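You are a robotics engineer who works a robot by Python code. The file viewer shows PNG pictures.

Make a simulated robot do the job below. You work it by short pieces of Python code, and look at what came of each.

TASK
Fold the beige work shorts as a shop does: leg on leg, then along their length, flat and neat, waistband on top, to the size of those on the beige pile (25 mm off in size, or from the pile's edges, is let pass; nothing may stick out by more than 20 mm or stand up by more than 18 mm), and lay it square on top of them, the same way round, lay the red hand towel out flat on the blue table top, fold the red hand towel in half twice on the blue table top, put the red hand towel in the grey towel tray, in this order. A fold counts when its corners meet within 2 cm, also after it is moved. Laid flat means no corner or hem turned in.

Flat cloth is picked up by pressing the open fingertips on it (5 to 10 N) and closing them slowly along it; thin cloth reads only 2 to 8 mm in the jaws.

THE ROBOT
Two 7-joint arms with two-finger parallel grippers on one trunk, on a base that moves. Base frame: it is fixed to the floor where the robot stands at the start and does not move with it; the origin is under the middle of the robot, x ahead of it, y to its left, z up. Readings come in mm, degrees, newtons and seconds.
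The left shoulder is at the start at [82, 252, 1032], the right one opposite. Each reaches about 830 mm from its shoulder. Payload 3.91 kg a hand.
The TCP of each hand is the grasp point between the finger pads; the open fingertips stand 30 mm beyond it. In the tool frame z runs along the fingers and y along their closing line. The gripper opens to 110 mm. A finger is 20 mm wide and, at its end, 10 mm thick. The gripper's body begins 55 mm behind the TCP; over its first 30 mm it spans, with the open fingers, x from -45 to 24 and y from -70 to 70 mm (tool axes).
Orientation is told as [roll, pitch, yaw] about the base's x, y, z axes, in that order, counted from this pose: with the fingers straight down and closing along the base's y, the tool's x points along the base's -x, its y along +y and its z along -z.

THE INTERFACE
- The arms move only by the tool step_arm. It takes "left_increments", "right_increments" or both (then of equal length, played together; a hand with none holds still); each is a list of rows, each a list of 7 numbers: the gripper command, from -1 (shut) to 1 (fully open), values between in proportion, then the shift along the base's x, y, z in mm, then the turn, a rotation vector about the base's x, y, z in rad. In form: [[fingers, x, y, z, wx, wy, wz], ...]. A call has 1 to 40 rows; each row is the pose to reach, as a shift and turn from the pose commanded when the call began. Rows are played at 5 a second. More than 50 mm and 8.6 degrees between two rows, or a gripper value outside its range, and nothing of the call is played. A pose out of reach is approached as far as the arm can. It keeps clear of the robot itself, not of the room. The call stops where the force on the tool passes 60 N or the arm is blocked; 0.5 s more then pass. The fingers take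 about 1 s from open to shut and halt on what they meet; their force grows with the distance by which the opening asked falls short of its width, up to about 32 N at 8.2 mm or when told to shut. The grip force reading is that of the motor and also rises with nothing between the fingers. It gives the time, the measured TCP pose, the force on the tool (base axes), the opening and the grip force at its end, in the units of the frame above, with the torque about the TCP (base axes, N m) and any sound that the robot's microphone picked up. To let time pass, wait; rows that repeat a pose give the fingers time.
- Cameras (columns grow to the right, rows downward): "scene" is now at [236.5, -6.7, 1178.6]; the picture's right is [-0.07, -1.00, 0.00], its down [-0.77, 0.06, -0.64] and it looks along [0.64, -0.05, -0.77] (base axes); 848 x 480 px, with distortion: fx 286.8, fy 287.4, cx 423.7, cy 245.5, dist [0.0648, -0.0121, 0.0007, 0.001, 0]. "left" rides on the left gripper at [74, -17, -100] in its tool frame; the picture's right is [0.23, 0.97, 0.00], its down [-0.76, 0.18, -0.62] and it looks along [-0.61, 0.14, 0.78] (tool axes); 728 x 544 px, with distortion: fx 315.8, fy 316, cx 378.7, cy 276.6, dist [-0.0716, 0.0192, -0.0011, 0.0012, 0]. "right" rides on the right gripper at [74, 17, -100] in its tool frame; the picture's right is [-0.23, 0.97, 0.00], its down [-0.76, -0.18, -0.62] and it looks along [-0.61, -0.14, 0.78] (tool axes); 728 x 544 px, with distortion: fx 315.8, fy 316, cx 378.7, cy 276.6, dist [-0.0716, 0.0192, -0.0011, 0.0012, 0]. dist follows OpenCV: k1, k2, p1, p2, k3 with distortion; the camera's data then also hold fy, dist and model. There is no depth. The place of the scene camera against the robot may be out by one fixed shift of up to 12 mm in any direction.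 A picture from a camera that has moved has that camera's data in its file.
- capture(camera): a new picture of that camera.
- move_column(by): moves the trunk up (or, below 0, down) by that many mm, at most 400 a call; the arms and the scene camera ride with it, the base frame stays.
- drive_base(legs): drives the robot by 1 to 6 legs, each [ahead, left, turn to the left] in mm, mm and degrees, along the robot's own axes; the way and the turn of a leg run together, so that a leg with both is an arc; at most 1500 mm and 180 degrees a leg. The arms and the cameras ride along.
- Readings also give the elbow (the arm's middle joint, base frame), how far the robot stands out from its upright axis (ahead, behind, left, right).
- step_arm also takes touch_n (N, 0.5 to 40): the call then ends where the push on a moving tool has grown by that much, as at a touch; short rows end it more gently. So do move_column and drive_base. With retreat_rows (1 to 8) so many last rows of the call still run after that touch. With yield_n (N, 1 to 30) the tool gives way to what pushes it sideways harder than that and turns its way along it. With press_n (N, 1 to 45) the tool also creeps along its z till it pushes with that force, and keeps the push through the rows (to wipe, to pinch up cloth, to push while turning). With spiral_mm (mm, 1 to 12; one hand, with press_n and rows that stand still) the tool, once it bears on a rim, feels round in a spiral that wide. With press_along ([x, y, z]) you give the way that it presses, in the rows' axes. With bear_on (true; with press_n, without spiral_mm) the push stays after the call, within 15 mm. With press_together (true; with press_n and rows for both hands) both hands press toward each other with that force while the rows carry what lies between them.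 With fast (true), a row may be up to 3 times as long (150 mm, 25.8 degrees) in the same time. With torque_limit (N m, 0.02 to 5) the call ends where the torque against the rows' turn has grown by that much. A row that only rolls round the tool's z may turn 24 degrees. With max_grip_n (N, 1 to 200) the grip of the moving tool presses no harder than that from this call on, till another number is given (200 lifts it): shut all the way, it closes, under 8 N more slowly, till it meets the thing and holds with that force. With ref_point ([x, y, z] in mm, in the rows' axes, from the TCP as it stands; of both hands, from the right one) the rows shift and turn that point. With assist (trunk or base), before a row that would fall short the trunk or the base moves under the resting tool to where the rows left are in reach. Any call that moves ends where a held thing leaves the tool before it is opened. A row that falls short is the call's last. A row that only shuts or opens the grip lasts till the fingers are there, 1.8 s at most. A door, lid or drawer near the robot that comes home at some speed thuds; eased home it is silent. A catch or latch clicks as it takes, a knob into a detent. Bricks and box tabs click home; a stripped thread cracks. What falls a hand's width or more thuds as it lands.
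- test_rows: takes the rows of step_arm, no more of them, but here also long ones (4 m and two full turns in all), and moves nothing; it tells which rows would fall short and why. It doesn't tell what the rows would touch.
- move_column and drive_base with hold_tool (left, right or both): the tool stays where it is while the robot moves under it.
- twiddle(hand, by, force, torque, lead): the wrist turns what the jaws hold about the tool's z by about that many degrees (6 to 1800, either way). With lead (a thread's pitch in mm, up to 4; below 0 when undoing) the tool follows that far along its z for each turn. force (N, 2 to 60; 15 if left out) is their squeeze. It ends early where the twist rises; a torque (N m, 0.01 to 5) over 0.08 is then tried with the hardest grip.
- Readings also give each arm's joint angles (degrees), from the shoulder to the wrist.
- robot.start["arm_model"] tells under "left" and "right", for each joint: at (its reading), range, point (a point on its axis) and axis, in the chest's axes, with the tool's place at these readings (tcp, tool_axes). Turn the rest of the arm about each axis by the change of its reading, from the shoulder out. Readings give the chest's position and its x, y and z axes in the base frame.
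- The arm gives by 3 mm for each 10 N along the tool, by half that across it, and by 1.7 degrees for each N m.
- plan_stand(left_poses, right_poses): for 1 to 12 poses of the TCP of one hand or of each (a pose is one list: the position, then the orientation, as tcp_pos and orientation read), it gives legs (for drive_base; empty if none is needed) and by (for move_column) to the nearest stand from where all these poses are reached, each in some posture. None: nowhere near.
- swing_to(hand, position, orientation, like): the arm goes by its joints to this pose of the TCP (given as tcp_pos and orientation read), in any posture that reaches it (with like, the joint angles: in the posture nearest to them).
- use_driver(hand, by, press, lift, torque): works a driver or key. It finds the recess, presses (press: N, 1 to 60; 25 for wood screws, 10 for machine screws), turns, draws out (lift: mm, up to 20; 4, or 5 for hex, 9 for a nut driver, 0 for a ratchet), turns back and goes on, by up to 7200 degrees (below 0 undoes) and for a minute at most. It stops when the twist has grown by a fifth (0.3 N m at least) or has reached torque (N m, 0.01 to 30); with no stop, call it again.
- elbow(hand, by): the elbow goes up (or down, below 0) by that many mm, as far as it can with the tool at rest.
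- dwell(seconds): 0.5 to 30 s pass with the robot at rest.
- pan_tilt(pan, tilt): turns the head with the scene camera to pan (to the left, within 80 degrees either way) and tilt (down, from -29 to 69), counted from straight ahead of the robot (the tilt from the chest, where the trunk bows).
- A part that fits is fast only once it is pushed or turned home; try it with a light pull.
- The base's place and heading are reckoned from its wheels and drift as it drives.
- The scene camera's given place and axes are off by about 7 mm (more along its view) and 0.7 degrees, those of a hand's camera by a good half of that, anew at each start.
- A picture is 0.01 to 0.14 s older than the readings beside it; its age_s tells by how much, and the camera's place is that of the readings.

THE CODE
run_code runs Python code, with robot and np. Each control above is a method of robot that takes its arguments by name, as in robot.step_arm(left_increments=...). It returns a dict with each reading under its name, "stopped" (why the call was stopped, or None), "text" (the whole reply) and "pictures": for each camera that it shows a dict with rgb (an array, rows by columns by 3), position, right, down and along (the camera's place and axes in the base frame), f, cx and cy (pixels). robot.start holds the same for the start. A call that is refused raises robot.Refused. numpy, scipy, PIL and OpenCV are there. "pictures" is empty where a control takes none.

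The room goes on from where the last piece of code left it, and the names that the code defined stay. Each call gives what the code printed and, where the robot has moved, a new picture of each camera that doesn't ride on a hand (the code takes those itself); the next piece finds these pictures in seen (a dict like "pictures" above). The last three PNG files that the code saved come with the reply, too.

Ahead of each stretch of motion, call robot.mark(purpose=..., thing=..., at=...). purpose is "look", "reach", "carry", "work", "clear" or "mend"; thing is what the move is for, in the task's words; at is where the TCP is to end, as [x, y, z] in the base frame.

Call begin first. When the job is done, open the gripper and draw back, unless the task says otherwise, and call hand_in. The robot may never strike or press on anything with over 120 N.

Request:
begin()

```text
The code runs in /workdir/runs/start0.
time: 0.0
left_tcp_pos: [431.1, -49.8, 1114.0]
left_orientation: [0.2, -0.2, 0.0]
left_contact_force: [0.0, 0.0, 0.0]
left_moment: [0.0, 0.0, 0.0]
left_finger_gap: 110.0
left_grip_force: 0.0
left_joint angles: [156.4, 2.5, -82.5, 78.0, 120.5, -104.2, 81.4]
left_elbow: [361.8, 237.1, 1215.1]
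right_tcp_pos: [292.8, -400.4, 1109.2]
right_orientation: [0.2, 0.2, 0.1]
right_contact_force: [0.0, 0.0, 0.0]
right_moment: [0.0, 0.0, 0.0]
right_finger_gap: 110.0
right_grip_force: 0.0
right_joint angles: [61.3, 131.3, 1.2, 120.2, 138.8, -96.7, 23.1]
right_elbow: [7.1, -501.9, 1241.8]
trunk travel left (down, up): [-293.0, 221.0]
robot x, y, heading: [0.0, 1.4, 0.1]
stands out: [480.0, 320.0, 310.0, 580.0]
chest position: [65.2, -0.1, 1043.7]
chest axes: [[0.8294, 0.0, -0.5586], [0.0, 1.0, 0.0], [0.5586, 0.0, 0.8294]]
head pan, tilt: [-4.3, 50.2]
at 0 s; pictures: scene
```

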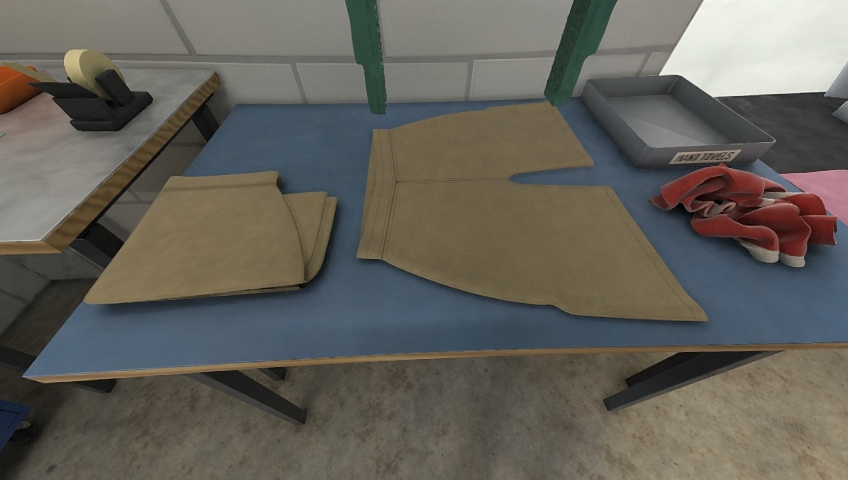

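```python
import cv2, json
from PIL import Image
print(robot.start.keys())
print(robot.start['text'])
for k,v in robot.start['pictures'].items():
    print(k,{a:(b if a!='rgb' else b.shape) for a,b in v.items()})
print(robot.start['arm_model'])
im=robot.start['pictures']['scene']['rgb']
Image.fromarray(im).resize((1696,960),Image.LANCZOS).save('s0.png')
print([m for m in dir(robot) if not m.startswith('_')])
```

```text
dict_keys(['stopped', 'text', 'time', 'left_tcp_pos', 'left_orientation', 'left_contact_force', 'left_moment', 'left_finger_gap', 'left_grip_force', 'left_joint angles', 'left_elbow', 'right_tcp_pos', 'right_orientation', 'right_contact_force', 'right_moment', 'right_finger_gap', 'right_grip_force', 'right_joint angles', 'right_elbow', 'trunk travel left (down, up)', 'robot x, y, heading', 'stands out', 'chest position', 'chest axes', 'head pan, tilt', 'pictures', 'arm_model'])
time: 0.0
left_tcp_pos: [431.1, -49.8, 1114.0]
left_orientation: [0.2, -0.2, 0.0]
left_contact_force: [0.0, 0.0, 0.0]
left_moment: [0.0, 0.0, 0.0]
left_finger_gap: 110.0
left_grip_force: 0.0
left_joint angles: [156.4, 2.5, -82.5, 78.0, 120.5, -104.2, 81.4]
left_elbow: [361.8, 237.1, 1215.1]
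right_tcp_pos: [292.8, -400.4, 1109.2]
right_orientation: [0.2, 0.2, 0.1]
right_contact_force: [0.0, 0.0, 0.0]
right_moment: [0.0, 0.0, 0.0]
right_finger_gap: 110.0
right_grip_force: 0.0
right_joint angles: [61.3, 131.3, 1.2, 120.2, 138.8, -96.7, 23.1]
right_elbow: [7.1, -501.9, 1241.8]
trunk travel left (down, up): [-293.0, 221.0]
robot x, y, heading: [0.0, 1.4, 0.1]
stands out: [480.0, 320.0, 310.0, 580.0]
chest position: [65.2, -0.1, 1043.7]
chest axes: [[0.8294, 0.0, -0.5586], [0.0, 1.0, 0.0], [0.5586, 0.0, 0.8294]]
head pan, tilt: [-4.3, 50.2]
scene {'position': array([ 236.5,   -6.7, 1178.6]), 'right': array([-0.0748, -0.9972,  0.    ]), 'down': array([-0.7659,  0.0575, -0.6404]), 'along': array([ 0.6386, -0.0479, -0.768 ]), 'f': 286.8, 'cx': 423.7, 'cy': 245.5, 'fy': 287.4, 'dist': array([ 0.0648, -0.0121,  0.0007,  0.001 ,  0.    ]), 'model': 'radial', 'age_s': 0.024, 'rgb': (480, 848, 3)}
right {'position': array([ 220. , -383.7, 1210. ]), 'right': array([0.2267, 0.9739, 0.0013]), 'down': array([ 0.7641, -0.1788,  0.6199]), 'along': array([ 0.604 , -0.1395, -0.7847]), 'f': 315.8, 'cx': 378.7, 'cy': 276.6, 'fy': 316.0, 'dist': array([-0.0716,  0.0192, -0.0011,  0.0012,  0.    ]), 'model': 'radial', 'age_s': 0.042, 'rgb': (544, 728, 3)}
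left {'position': array([ 357. ,  -66.3, 1213.9]), 'right': array([-0.2255,  0.9742,  0.0029]), 'down': array([0.7601, 0.1741, 0.6261]), 'along': array([ 0.6095,  0.1434, -0.7797]), 'f': 315.8, 'cx': 378.7, 'cy': 276.6, 'fy': 316.0, 'dist': array([-0.0716,  0.0192, -0.0011,  0.0012,  0.    ]), 'model': 'radial', 'age_s': 0.051, 'rgb': (544, 728, 3)}
{'left': {'at': [156.36, 2.53, -82.5, 78.0, 120.53, -104.21, 81.43], 'range': [[-66.0, 170.0], [-23.0, 147.0], [-147.0, 147.0], [2.0, 144.0], [-164.0, 164.0], [-115.0, 115.0], [-172.0, 172.0]], 'point': [[20.0, 182.0, 0.0], [20.0, 252.0, 0.0], [60.0, 256.4, 91.4], [150.2, 237.0, 307.4], [161.0, 150.1, 361.2], [157.6, -50.4, 419.8], [188.4, -50.2, 374.3]], 'axis': [[0.0, -1.0, 0.0], [-0.9161, 0.0, 0.4009], [-0.4005, -0.0441, -0.9152], [0.9106, -0.1304, -0.3922], [0.0165, 0.9597, -0.2806], [-0.8183, -0.1483, -0.5554], [-0.5611, -0.0041, 0.8278]], 'slides': [False, False, False, False, False, False, False], 'tcp': [264.2, -49.6, 262.6], 'tool_axes': [[-0.8278, 0.0007, -0.5611], [-0.0017, 1.0, 0.0038], [0.5611, 0.0041, -0.8278]]}, 'right': {'at': [61.29, 131.31, 1.21, 120.21, 138.8, -96.68, 23.07], 'range': [[-66.0, 170.0], [-23.0, 147.0], [-147.0, 147.0], [2.0, 144.0], [-164.0, 164.0], [-115.0, 115.0], [-172.0, 172.0]], 'point': [[20.0, -182.0, 0.0], [20.0, -252.0, 0.0], [-37.8, -327.0, 31.7], [-158.7, -501.5, 132.1], [-98.4, -482.5, 213.1], [46.6, -401.0, 339.4], [77.2, -400.8, 293.7]], 'axis': [[0.0, -1.0, 0.0], [-0.4804, 0.0, -0.8771], [-0.579, -0.7511, 0.3171], [-0.6688, 0.66, 0.3421], [0.6943, 0.39, 0.6048], [0.3282, -0.9195, 0.2162], [0.5553, 0.0027, -0.8316]], 'slides': [False, False, False, False, False, False, False], 'tcp': [152.1, -400.5, 181.4], 'tool_axes': [[-0.8316, -0.0013, -0.5554], [-0.0026, 1.0, 0.0015], [0.5553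, 0.0027, -0.8316]]}}
['Refused', 'start']
at 0 s; pictures: s0.png
```

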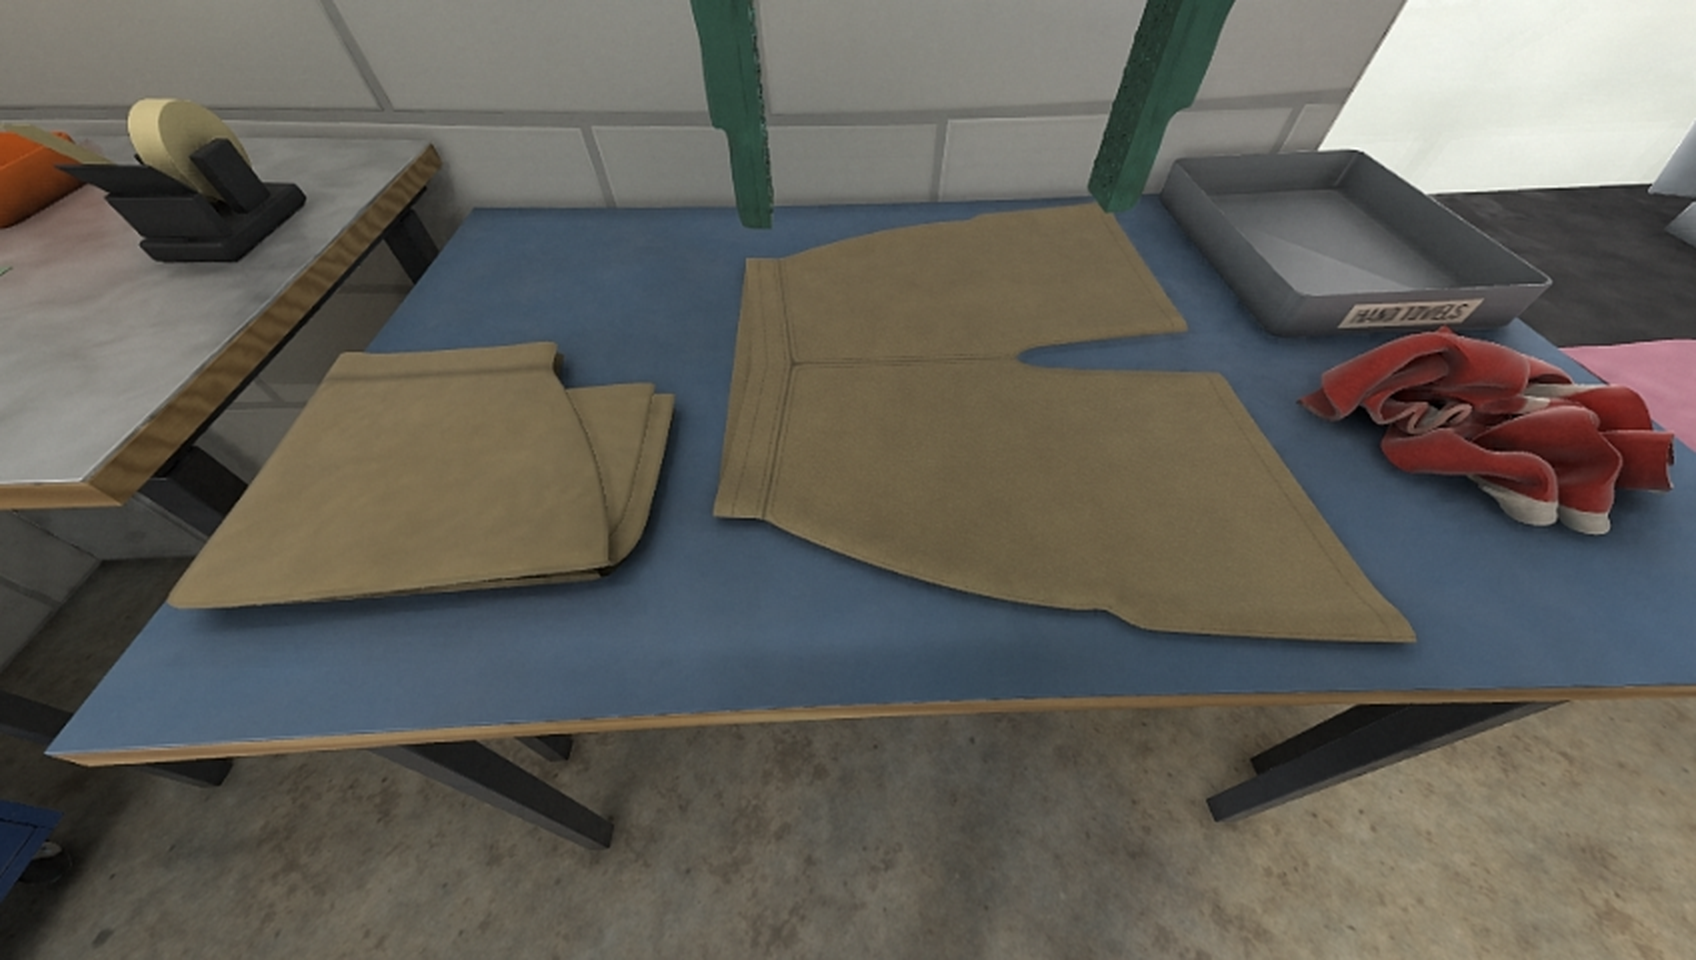

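```python
P0=robot.start['pictures']
for k in ['left','right']:
    Image.fromarray(P0[k]['rgb']).resize((1456,1088),Image.LANCZOS).save(f'{k}0.png')
```

```text
at 0 s; pictures: left0.png, right0.png
```

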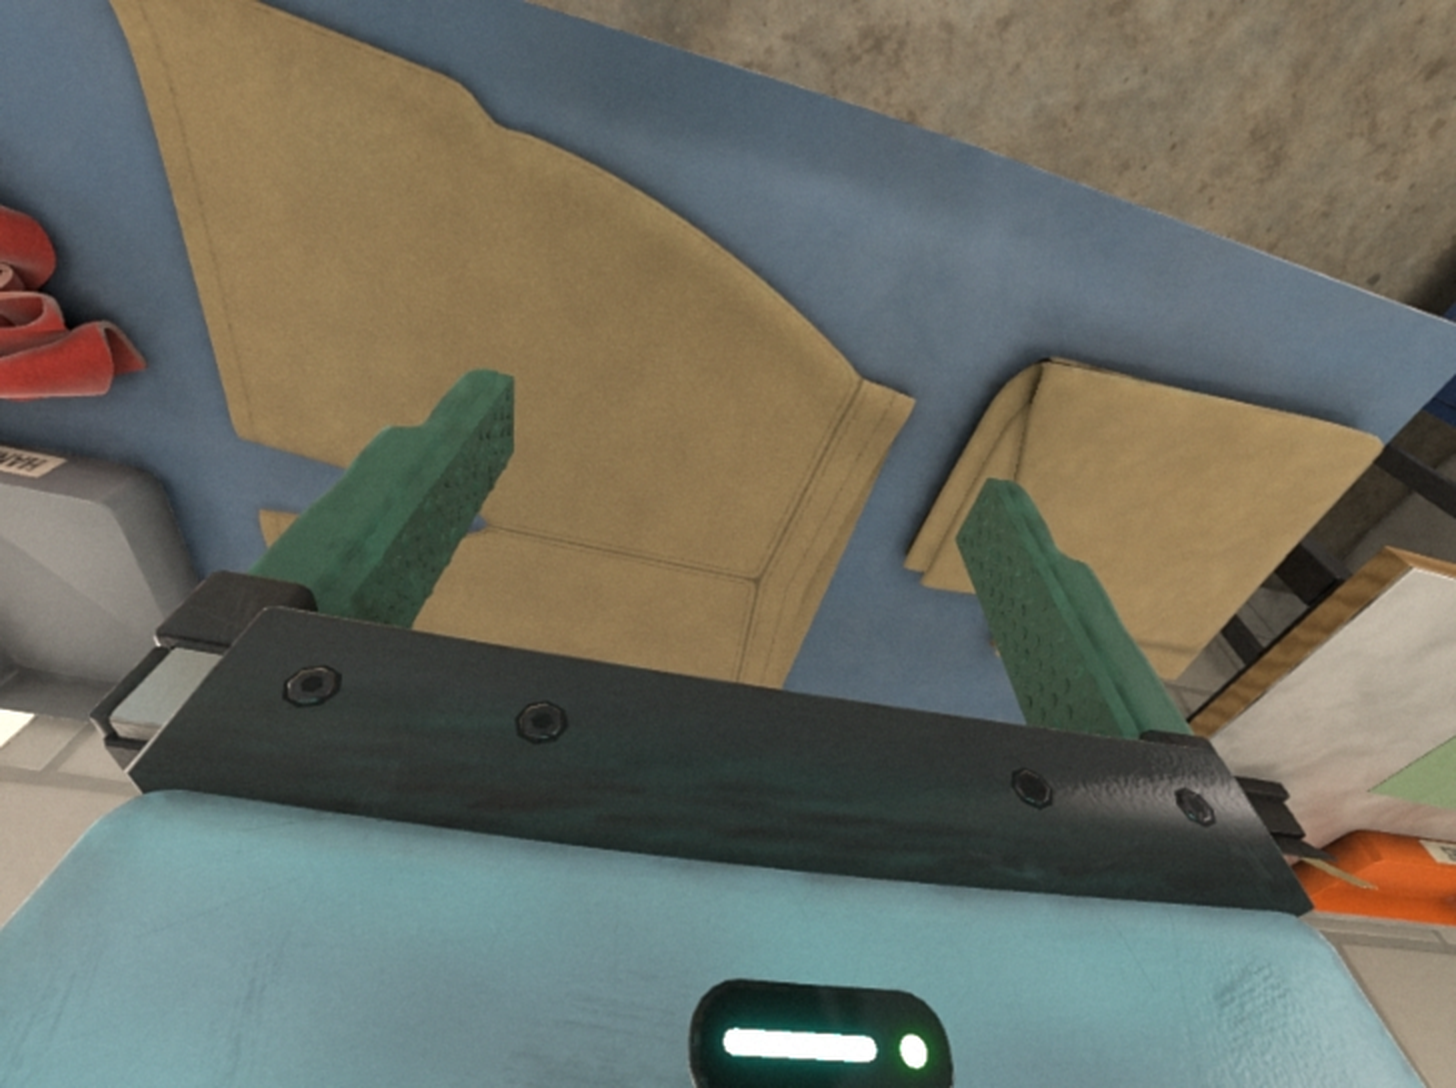

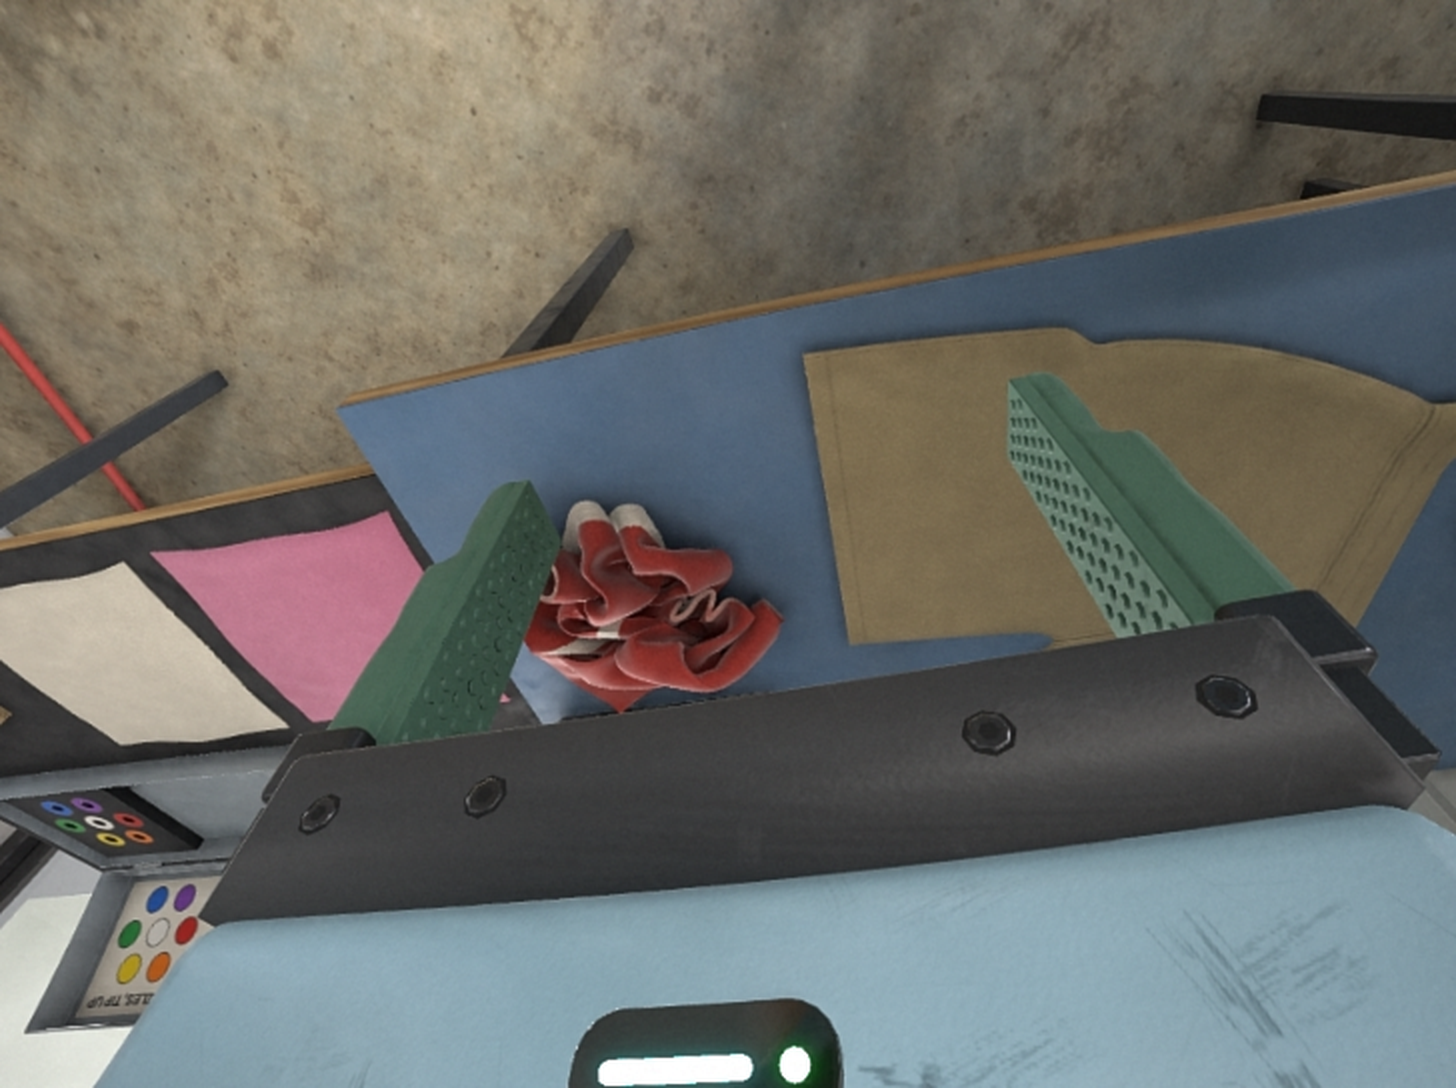

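```python
def Kof(c): return np.array([[c['f'],0,c['cx']],[0,c.get('fy',c['f']),c['cy']],[0,0,1.]])
def Rof(c):
    R=np.array([c['right'],c['down'],c['along']],float)
    u,s,vt=np.linalg.svd(R); return u@vt
def ray(c,uv):
    p=cv2.undistortPointsIter(np.array(uv,float).reshape(1,1,2),Kof(c),np.array(c['dist'],float),None,None,(cv2.TERM_CRITERIA_COUNT|cv2.TERM_CRITERIA_EPS,100,1e-9)).ravel()
    d=Rof(c).T@np.array([p[0],p[1],1.]); return np.array(c['position'],float),d/np.linalg.norm(d)
def onz(c,uv,z):
    o,d=ray(c,uv); return o+d*(z-o[2])/d[2]
def proj(c,P):
    P=np.atleast_2d(np.array(P,float)); q=(P-np.array(c['position']))@Rof(c).T
    x=q[:,0]/q[:,2]; y=q[:,1]/q[:,2]; k1,k2,p1,p2,k3=c['dist']; r2=x*x+y*y
    rad=1+k1*r2+k2*r2**2+k3*r2**3
    xd=x*rad+2*p1*x*y+p2*(r2+2*x*x); yd=y*rad+p1*(r2+2*y*y)+2*p2*x*y
    out=np.stack([c['f']*xd+c['cx'],c.get('fy',c['f'])*yd+c['cy']],1)
    out[(q[:,2]<=1)|(r2>4.2)]=-1e4
    return out
def tri(obs):
    A=np.zeros((3,3));b=np.zeros(3);rs=[]
    for c,uv in obs:
        o,d=ray(c,uv); M=np.eye(3)-np.outer(d,d); A+=M;b+=M@o; rs.append((o,M))
    p=np.linalg.solve(A,b); return p,[round(float(np.linalg.norm(M@(p-o))),1) for o,M in rs]
np.set_printoptions(precision=1,suppress=True,linewidth=160)
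h=lambda u,v:((u+.5)/2-.5,(v+.5)/2-.5)
S,L,Rr=P0['scene'],P0['left'],P0['right']
print('near hem outer',tri([(S,h(1416,641)),(Rr,h(804,354))]))
print('near hem inner',tri([(S,h(1221,374)),(Rr,h(849,644)),(L,h(238,436))]))
print('near waist',tri([(S,h(714,516)),(L,h(914,401))]))
print('near waist2',tri([(S,h(767,519)),(L,h(861,378)),(Rr,h(1430,402))]))
print('mid waist',tri([(S,h(793,364)),(L,h(758,580))]))
print('far hem inner',tri([(S,h(1187,330)),(L,h(260,511))]))
print('notch',tri([(S,h(1105,609)),(L,h(495,122)),(Rr,h(1095,343))]))
print('pile near left',tri([(S,h(168,600)),(L,h(1382,441))]))
print('pile near right',tri([(S,h(610,565)),(L,h(1044,363))]))
print('pile hem',tri([(S,h(674,395)),(L,h(905,567))]))
print('pile hem2',tri([(S,h(654,384)),(L,h(921,585))]))
```

```text
near hem outer (array([ 379.6, -388.1,  812.8]), [6.3, 6.3])
near hem inner (array([ 652.9, -396.4,  811.4]), [6.7, 3.8, 3.6])
near waist (array([508.1,  74.5, 832.2]), [0.1, 0.1])
near waist2 (array([504.2,  37. , 820.5]), [5.7, 1.9, 6.7])
mid waist (array([677.2,  10.5, 838.8]), [1.8, 1.8])
far hem inner (array([ 685.7, -363.1,  848.2]), [0.4, 0.4])
notch (array([ 413.4, -199.9,  811.4]), [7.2, 1.7, 5.8])
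pile near left (array([450. , 384.8, 857.1]), [0.9, 0.9])
pile near right (array([459.6, 137. , 847.8]), [0.0, 0.0])
pile hem (array([633. , 114.8, 845.7]), [0.8, 0.8])
pile hem2 (array([645.5, 132.6, 848.3]), [1.0, 1.0])
at 0 s; pictures: none, as the robot has not moved
```

```python
from PIL import ImageDraw
def ortho(c,z,xr=(280,1100),yr=(-900,560),s=1.0,grid=50,name=None,marks=None):
    # image: up=+x, left=+y
    H=int((xr[1]-xr[0])*s);W=int((yr[1]-yr[0])*s)
    X=xr[1]-(np.arange(H)+.5)/s;Y=yr[1]-(np.arange(W)+.5)/s
    XX,YY=np.meshgrid(X,Y,indexing='ij')
    uv=proj(c,np.stack([XX.ravel(),YY.ravel(),np.full(XX.size,z)],1)).reshape(H,W,2).astype(np.float32)
    o=cv2.remap(np.ascontiguousarray(c['rgb']),uv[...,0],uv[...,1],cv2.INTER_CUBIC)
    if name:
        im=Image.fromarray(o).convert('RGBA');ov=Image.new('RGBA',im.size,(0,0,0,0));d=ImageDraw.Draw(ov)
        if grid:
            for x in range(int(np.ceil(xr[0]/grid)*grid),int(xr[1]),grid):
                r=(xr[1]-x)*s; d.line([(0,r),(W,r)],fill=(255,255,255,70 if x%100 else 110)); d.text((2,r-11),str(x),fill=(255,255,0,255))
            for y in range(int(np.ceil(yr[0]/grid)*grid),int(yr[1]),grid):
                q=(yr[1]-y)*s; d.line([(q,0),(q,H)],fill=(255,255,255,70 if y%100 else 110)); d.text((q+2,2),str(y),fill=(255,255,0,255))
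        for m in (marks or []):
            q=(yr[1]-m[1])*s;r=(xr[1]-m[0])*s; d.ellipse([q-3,r-3,q+3,r+3],outline=(0,255,0,255))
        Image.alpha_composite(im,ov).convert('RGB').save(name)
    return o
ortho(S,825,name='o_s.png',s=1.2);ortho(L,825,name='o_l.png',s=1.2);ortho(Rr,825,name='o_r.png',s=1.2);
```

```text
at 0 s; pictures: o_s.png, o_l.png, o_r.png
```

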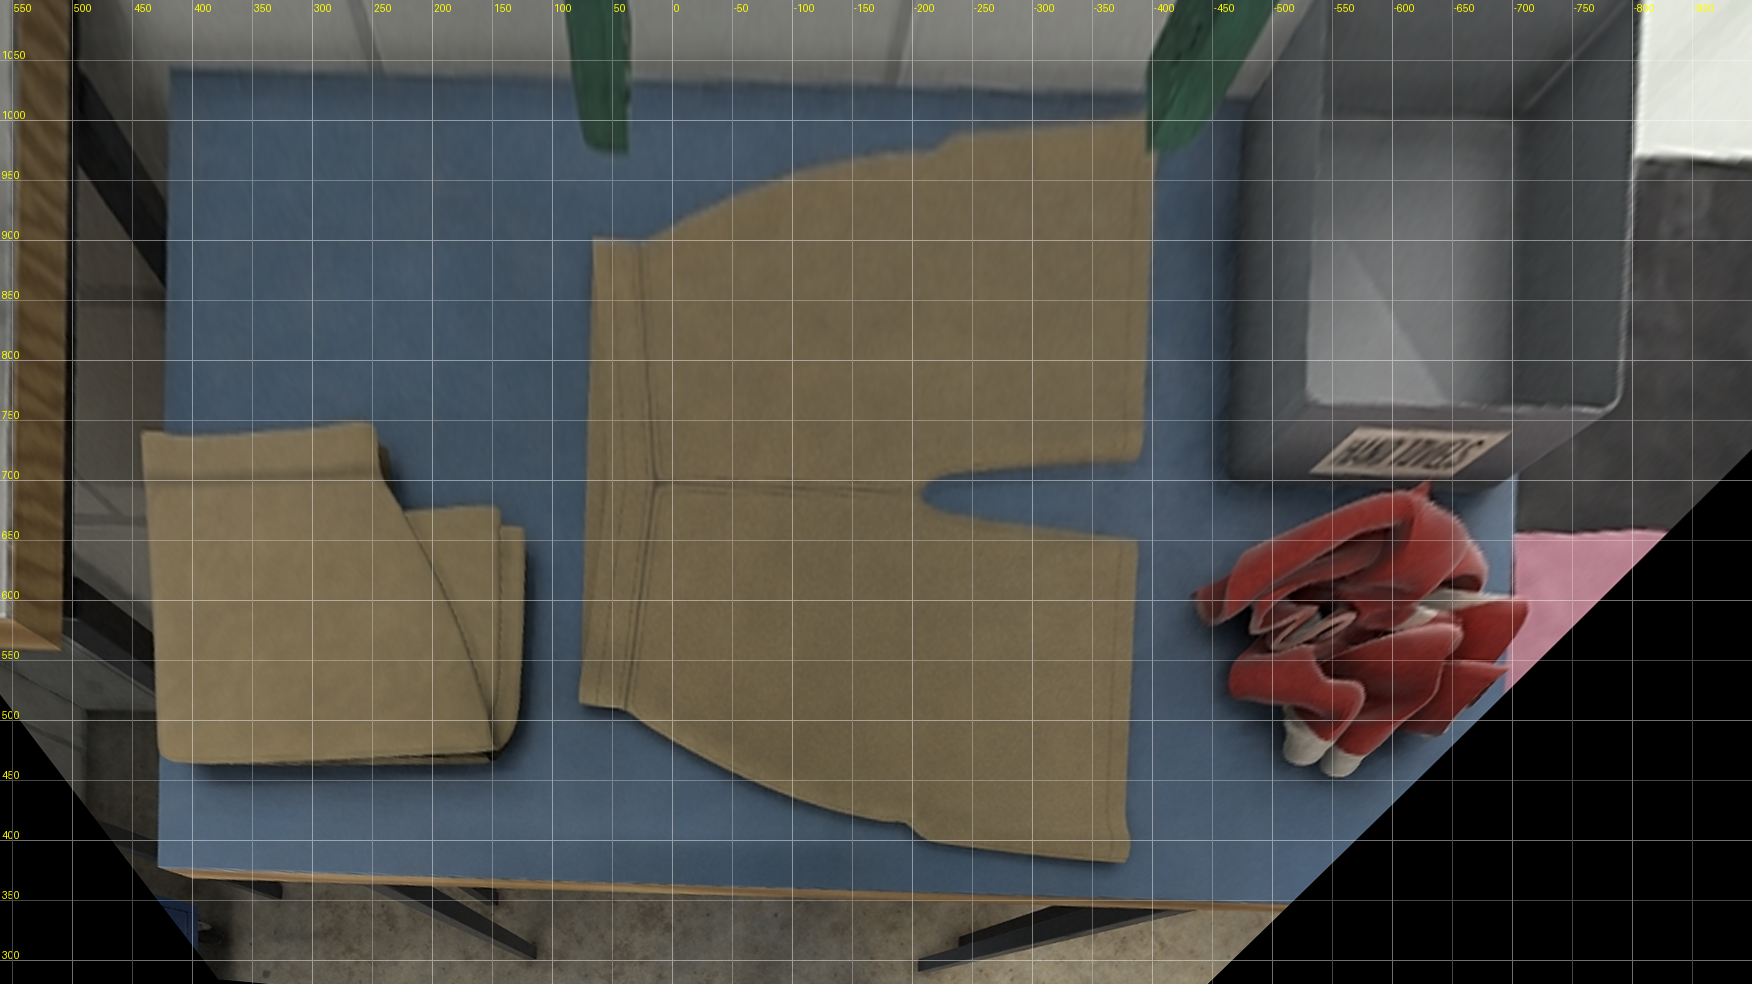

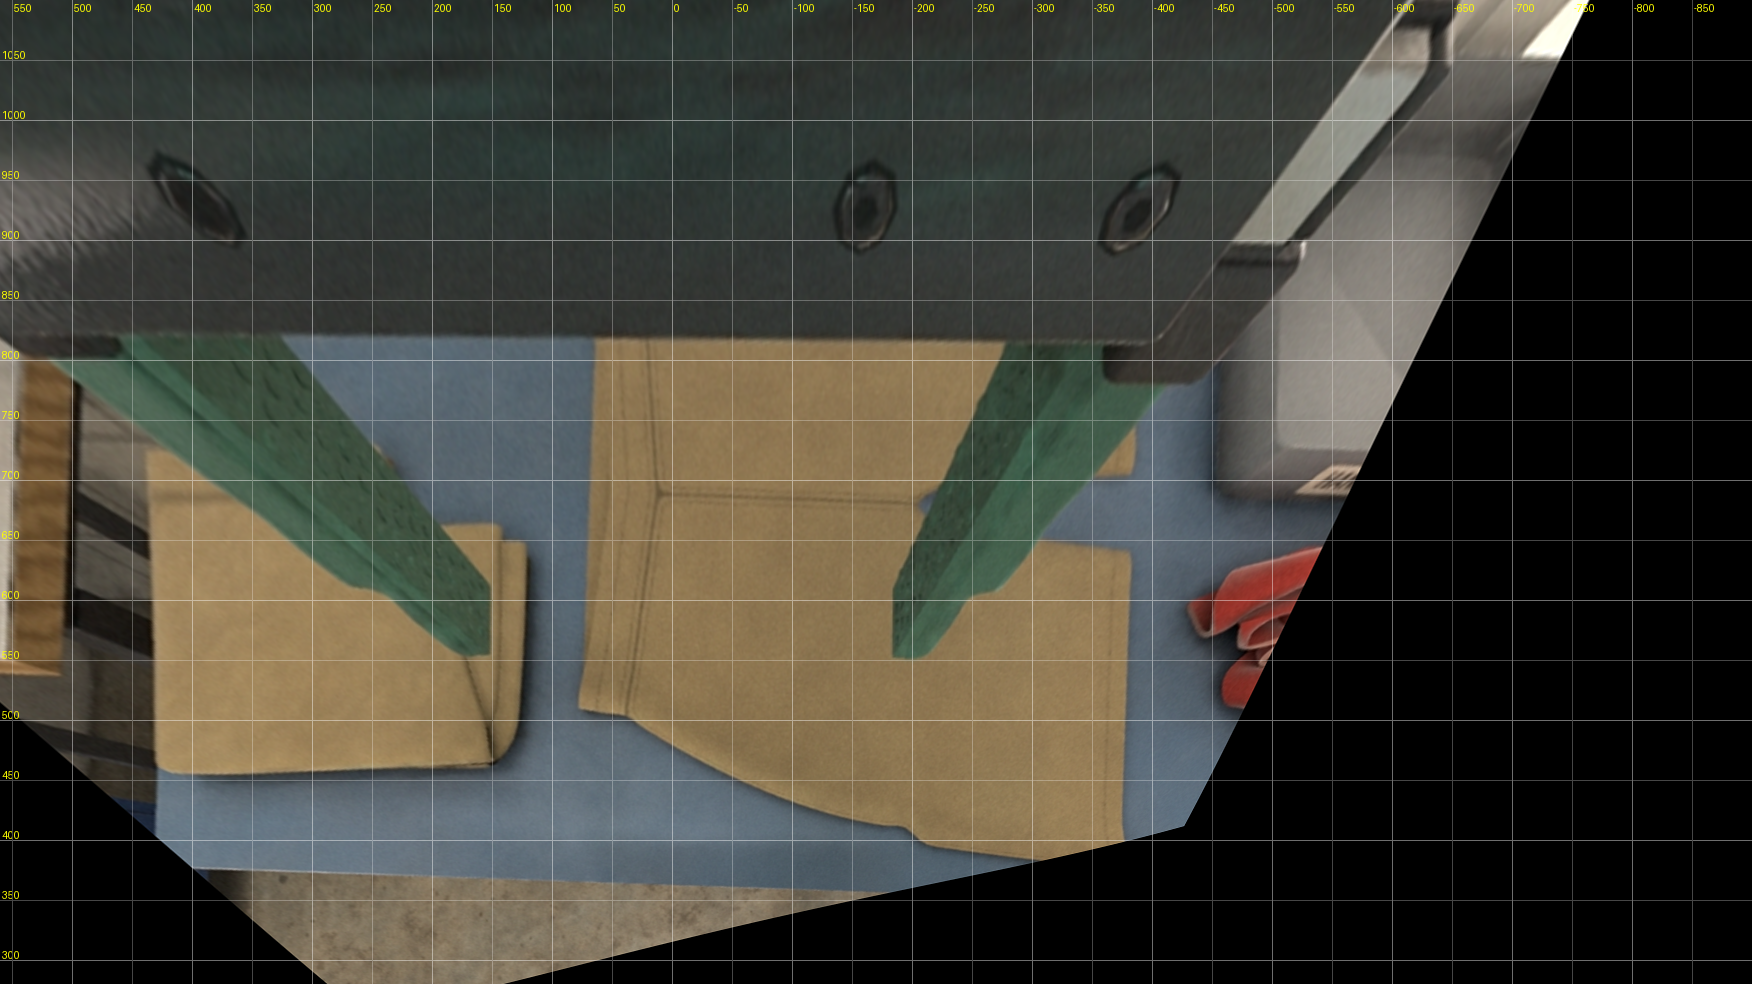

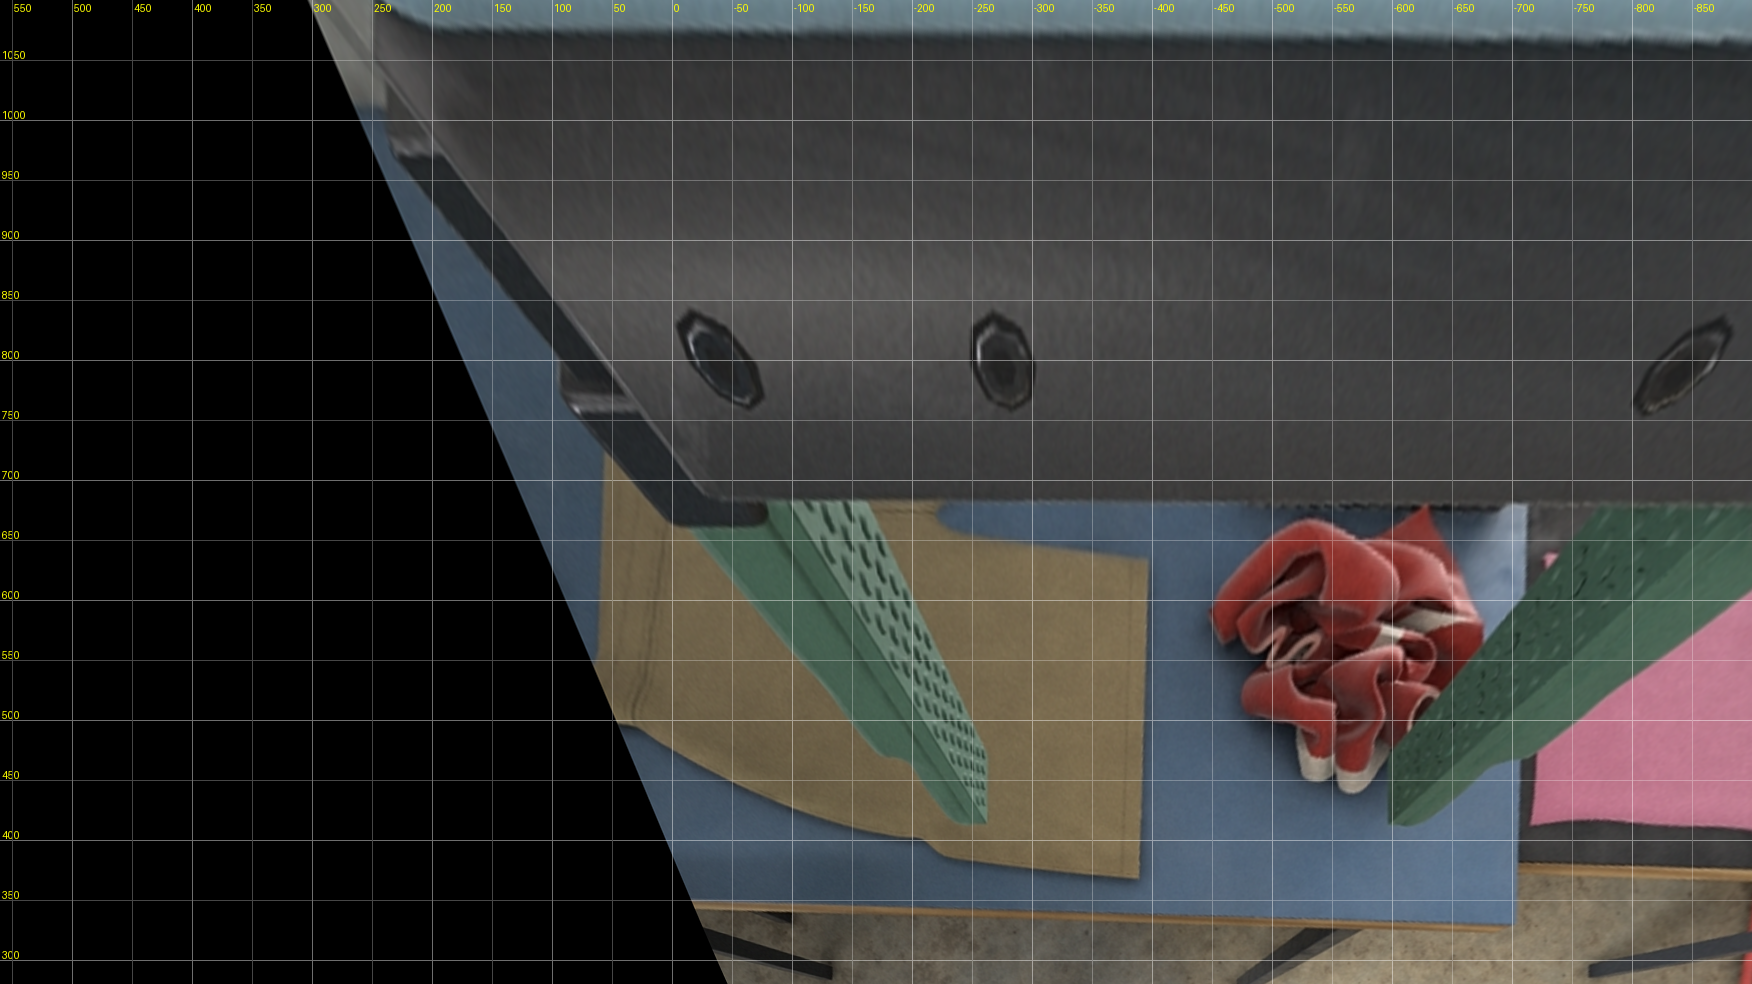

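```python
def crop(c,box,s,name):
    im=Image.fromarray(c['rgb']).crop(box); im=im.resize((int(im.width*s),int(im.height*s)),Image.BICUBIC); im.save(name)
crop(S,(70,150,360,320),5,'c1.png'); crop(L,(430,160,720,360),5,'c2.png'); crop(S,(630,150,848,280),6,'c3.png')
```

```text
at 0 s; pictures: c1.png, c2.png, c3.png
```

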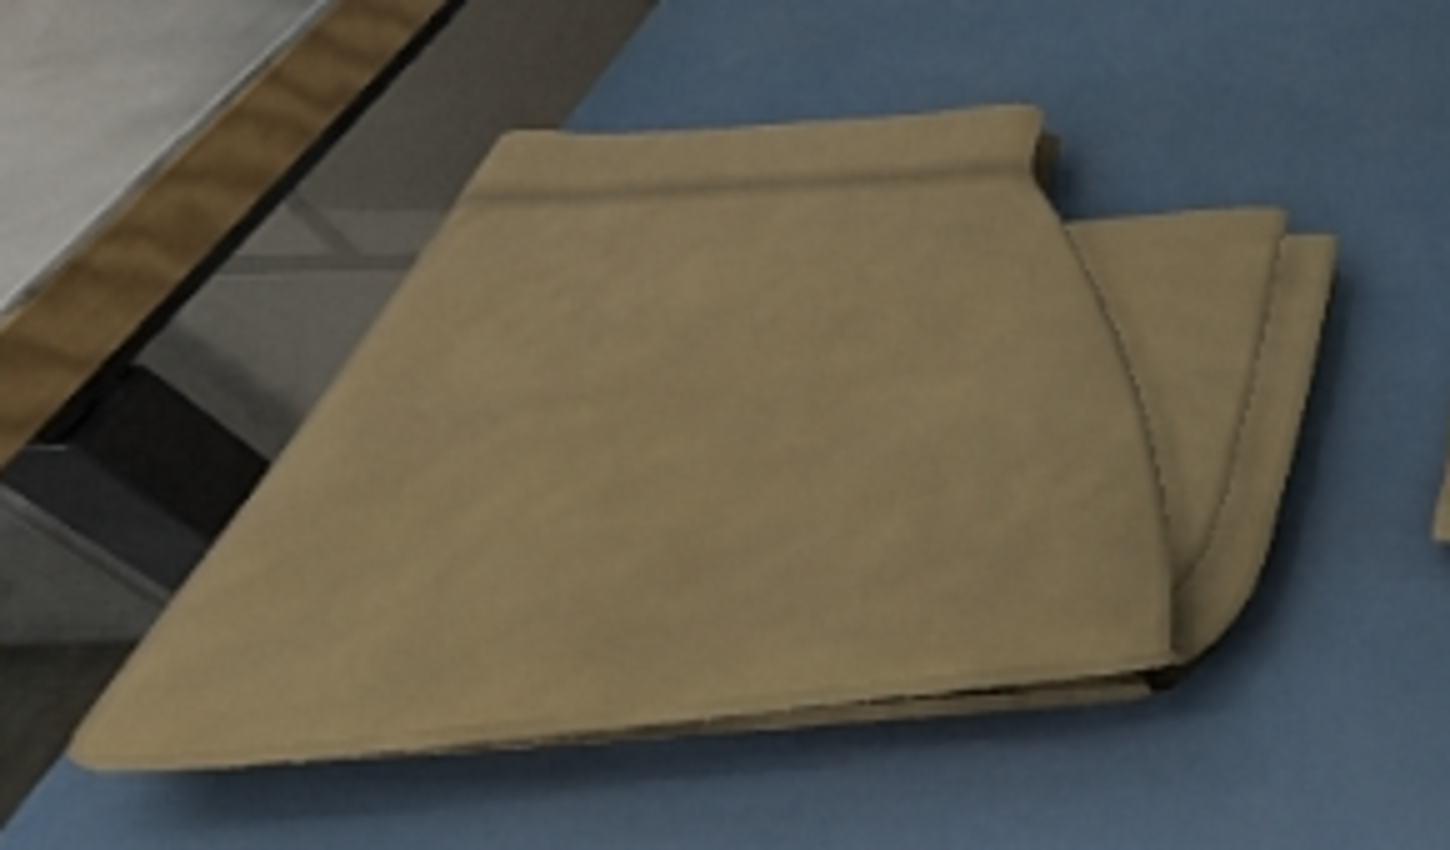

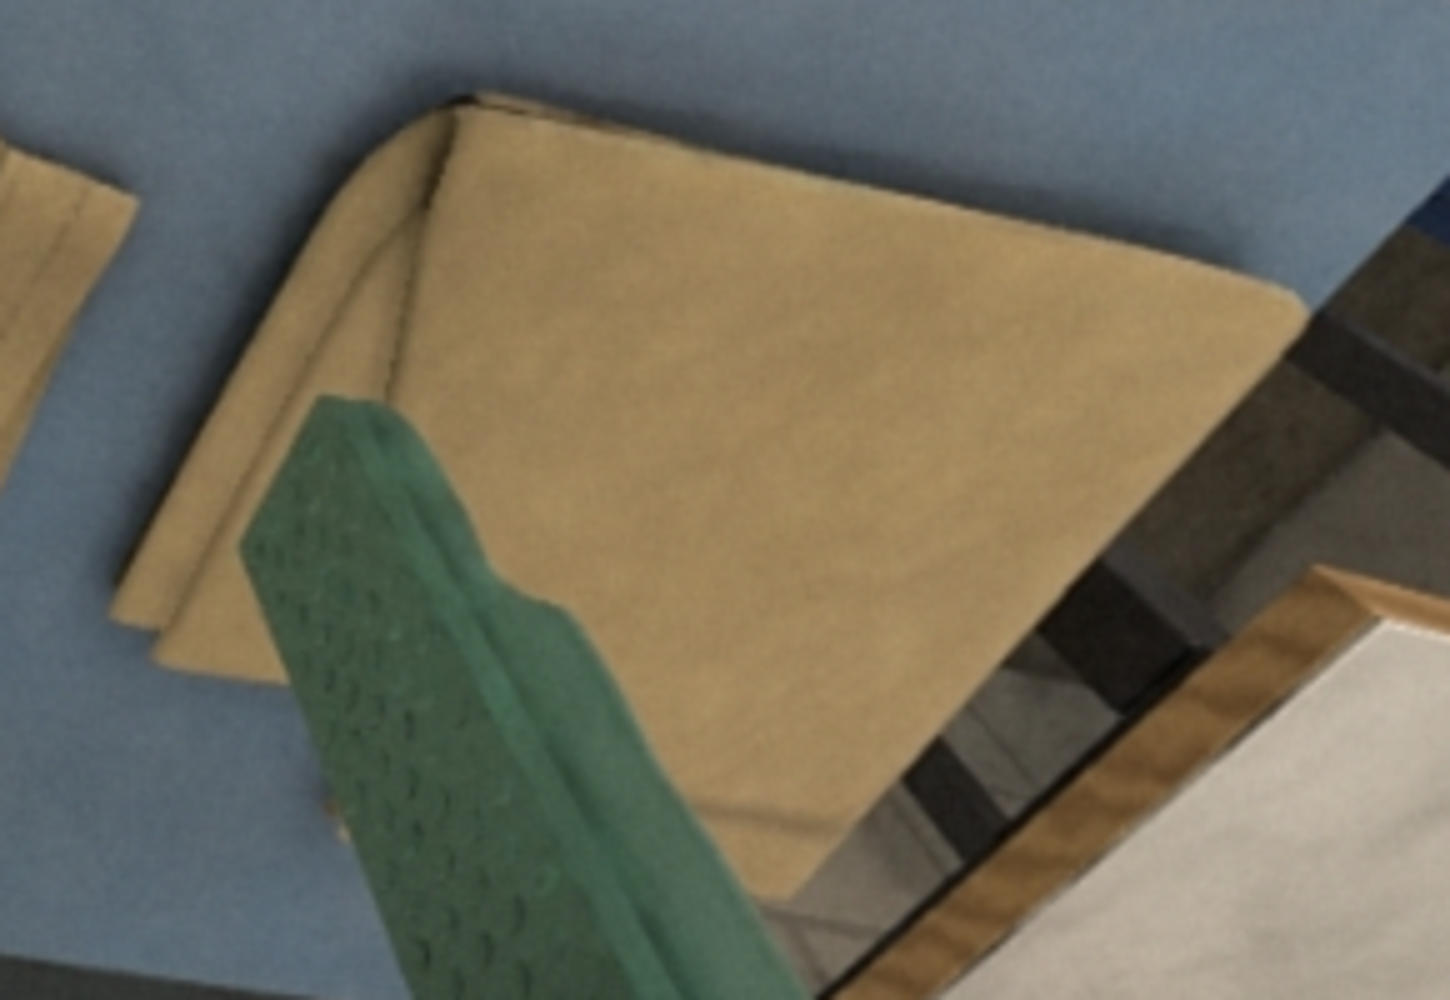

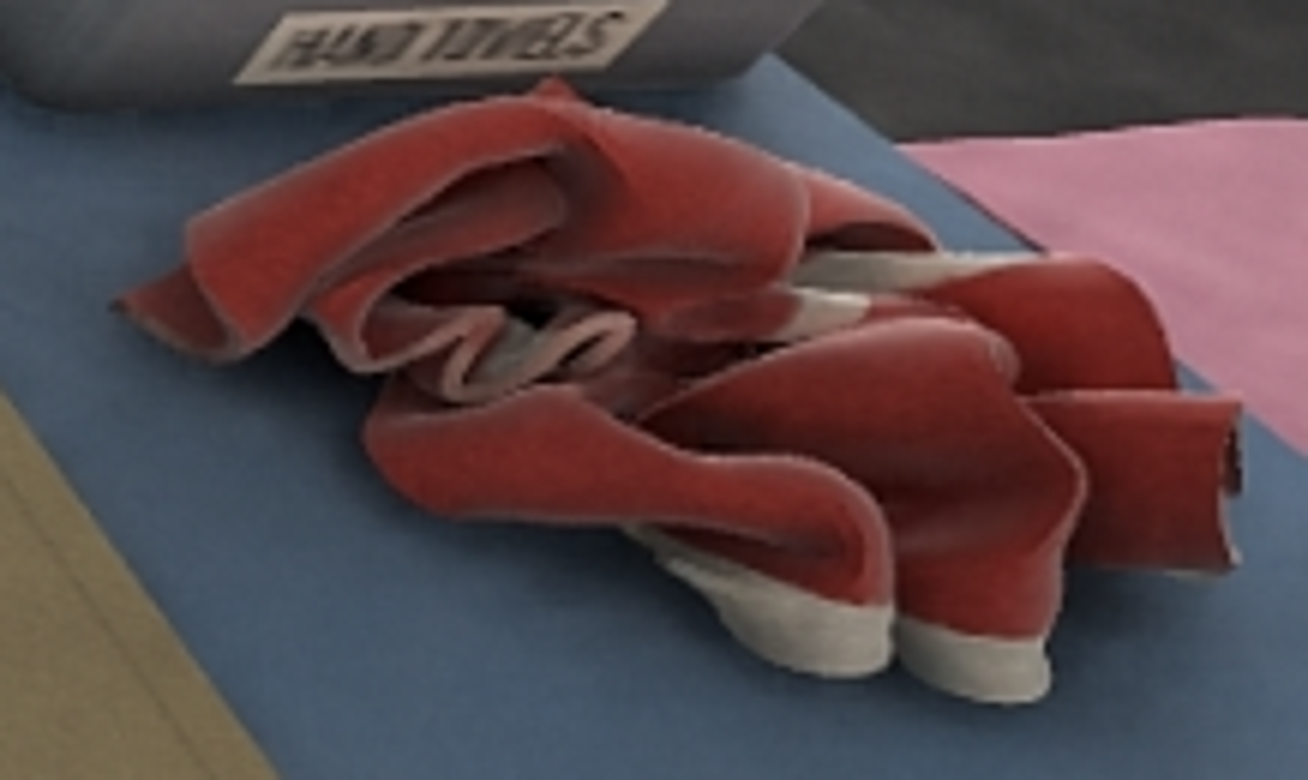

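```python
from scipy.spatial.transform import Rotation as Rot
from scipy.optimize import least_squares
R0=np.diag([-1.,1.,-1.])
def Rtool(rpy): return Rot.from_euler('xyz',rpy,degrees=True).as_matrix()@R0
def corr(c,p):
    # p: 3 shift (camera axes), 3 rotvec deg (camera axes)
    R=Rof(c); R2=Rot.from_rotvec(np.radians(p[3:6])).as_matrix()@R
    d=dict(c); d['position']=np.array(c['position'])+R.T@np.array(p[:3]); d['right'],d['down'],d['along']=R2; return d
st=robot.start
def tipmarks(c,pos,rpy,gap=110):
    R=Rtool(rpy); pts=[np.array(pos)+R@np.array([x,sy*y,30]) for x in(-10,10) for sy in(-1,1) for y in(gap/2,gap/2+10)]
    return proj(c,pts)
def show(c,box,s,name,pts=None):
    im=Image.fromarray(c['rgb']).crop(box); im=im.resize((int(im.width*s),int(im.height*s)),Image.BICUBIC); d=ImageDraw.Draw(im)
    if pts is not None:
        for u,v in pts:
            a=(u+.5-box[0])*s;b=(v+.5-box[1])*s; d.ellipse([a-3,b-3,a+3,b+3],fill=(255,0,0))
    im.save(name)
show(S,(330,40,630,140),5,'c1.png',tipmarks(S,st['left_tcp_pos'],st['left_orientation']))
show(L,(200,160,560,320),4,'c2.png',tipmarks(L,st['left_tcp_pos'],st['left_orientation']))
show(Rr,(200,160,560,320),4,'c3.png',tipmarks(Rr,st['right_tcp_pos'],st['right_orientation']))
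flat=[{'S':h(1416,641),'R':h(804,354)},{'S':h(1221,374),'R':h(849,644),'L':h(238,436)},{'S':h(714,516),'L':h(914,401)},
{'S':h(767,519),'L':h(861,378),'R':h(1430,402)},{'S':h(793,364),'L':h(758,580)},{'S':h(1187,330),'L':h(260,511)},{'S':h(1105,609),'L':h(495,122),'R':h(1095,343)}]
free=[{'S':h(168,600),'L':h(1382,441)},{'S':h(610,565),'L':h(1044,363)},{'S':h(674,395),'L':h(905,567)},{'S':h(654,384),'L':h(921,585)}]
cams={'S':S,'L':L,'R':Rr}
def res(x):
    cs={k:corr(cams[k],x[6*i:6*i+6]) for i,k in enumerate('SLR')}
    r=list(x[0:3]/np.array([5,5,7]))+list(x[3:6]/0.5)+list(x[6:9]/3.5)+list(x[9:12]/0.35)+list(x[12:15]/3.5)+list(x[15:18]/0.35)
    z=x[18];i=19
    for o in flat:
        P=[x[i],x[i+1],z];i+=2
        for k,uv in o.items(): r+=list((proj(cs[k],P)[0]-uv)/0.8)
    for o in free:
        P=x[i:i+3];i+=3
        for k,uv in o.items(): r+=list((proj(cs[k],P)[0]-uv)/1.0)
    return np.array(r)
x0=[0]*18+[825]
for o in flat: x0+=list(onz(S,o['S'],825)[:2])
for o in free: x0+=list(onz(S,o['S'],850))
sol=least_squares(res,np.array(x0,float)); x=sol.x
print(x[:18].reshape(3,6),x[18],sol.cost, np.sqrt(np.linalg.inv(sol.jac.T@sol.jac)[18,18])); print(x[19:33].reshape(-1,2)); print(x[33:].reshape(-1,3))
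CORR={'scene':x[0:6].copy(),'left':x[6:12].copy(),'right':x[12:18].copy()}
```

```text
[[-1.6  5.5 -4.   0.4  0.1 -0. ]
 [-0.7  0.6 -2.3  0.1  0.   0.1]
 [ 0.7  1.8  3.1  0.1  0.3 -0.1]] 806.7766045179591 7.592834633142333 6.562167561995441
[[ 378.8 -391. ]
 [ 656.  -400.5]
 [ 518.5   83.3]
 [ 511.    41.5]
 [ 706.4   15.6]
 [ 727.1 -400.5]
 [ 413.7 -202.1]]
[[456.1 415.4 833.7]
 [466.7 150.2 823.2]
 [655.1 127.8 817.8]
 [668.4 147.  820.8]]
at 0 s; pictures: c1.png, c2.png, c3.png
```

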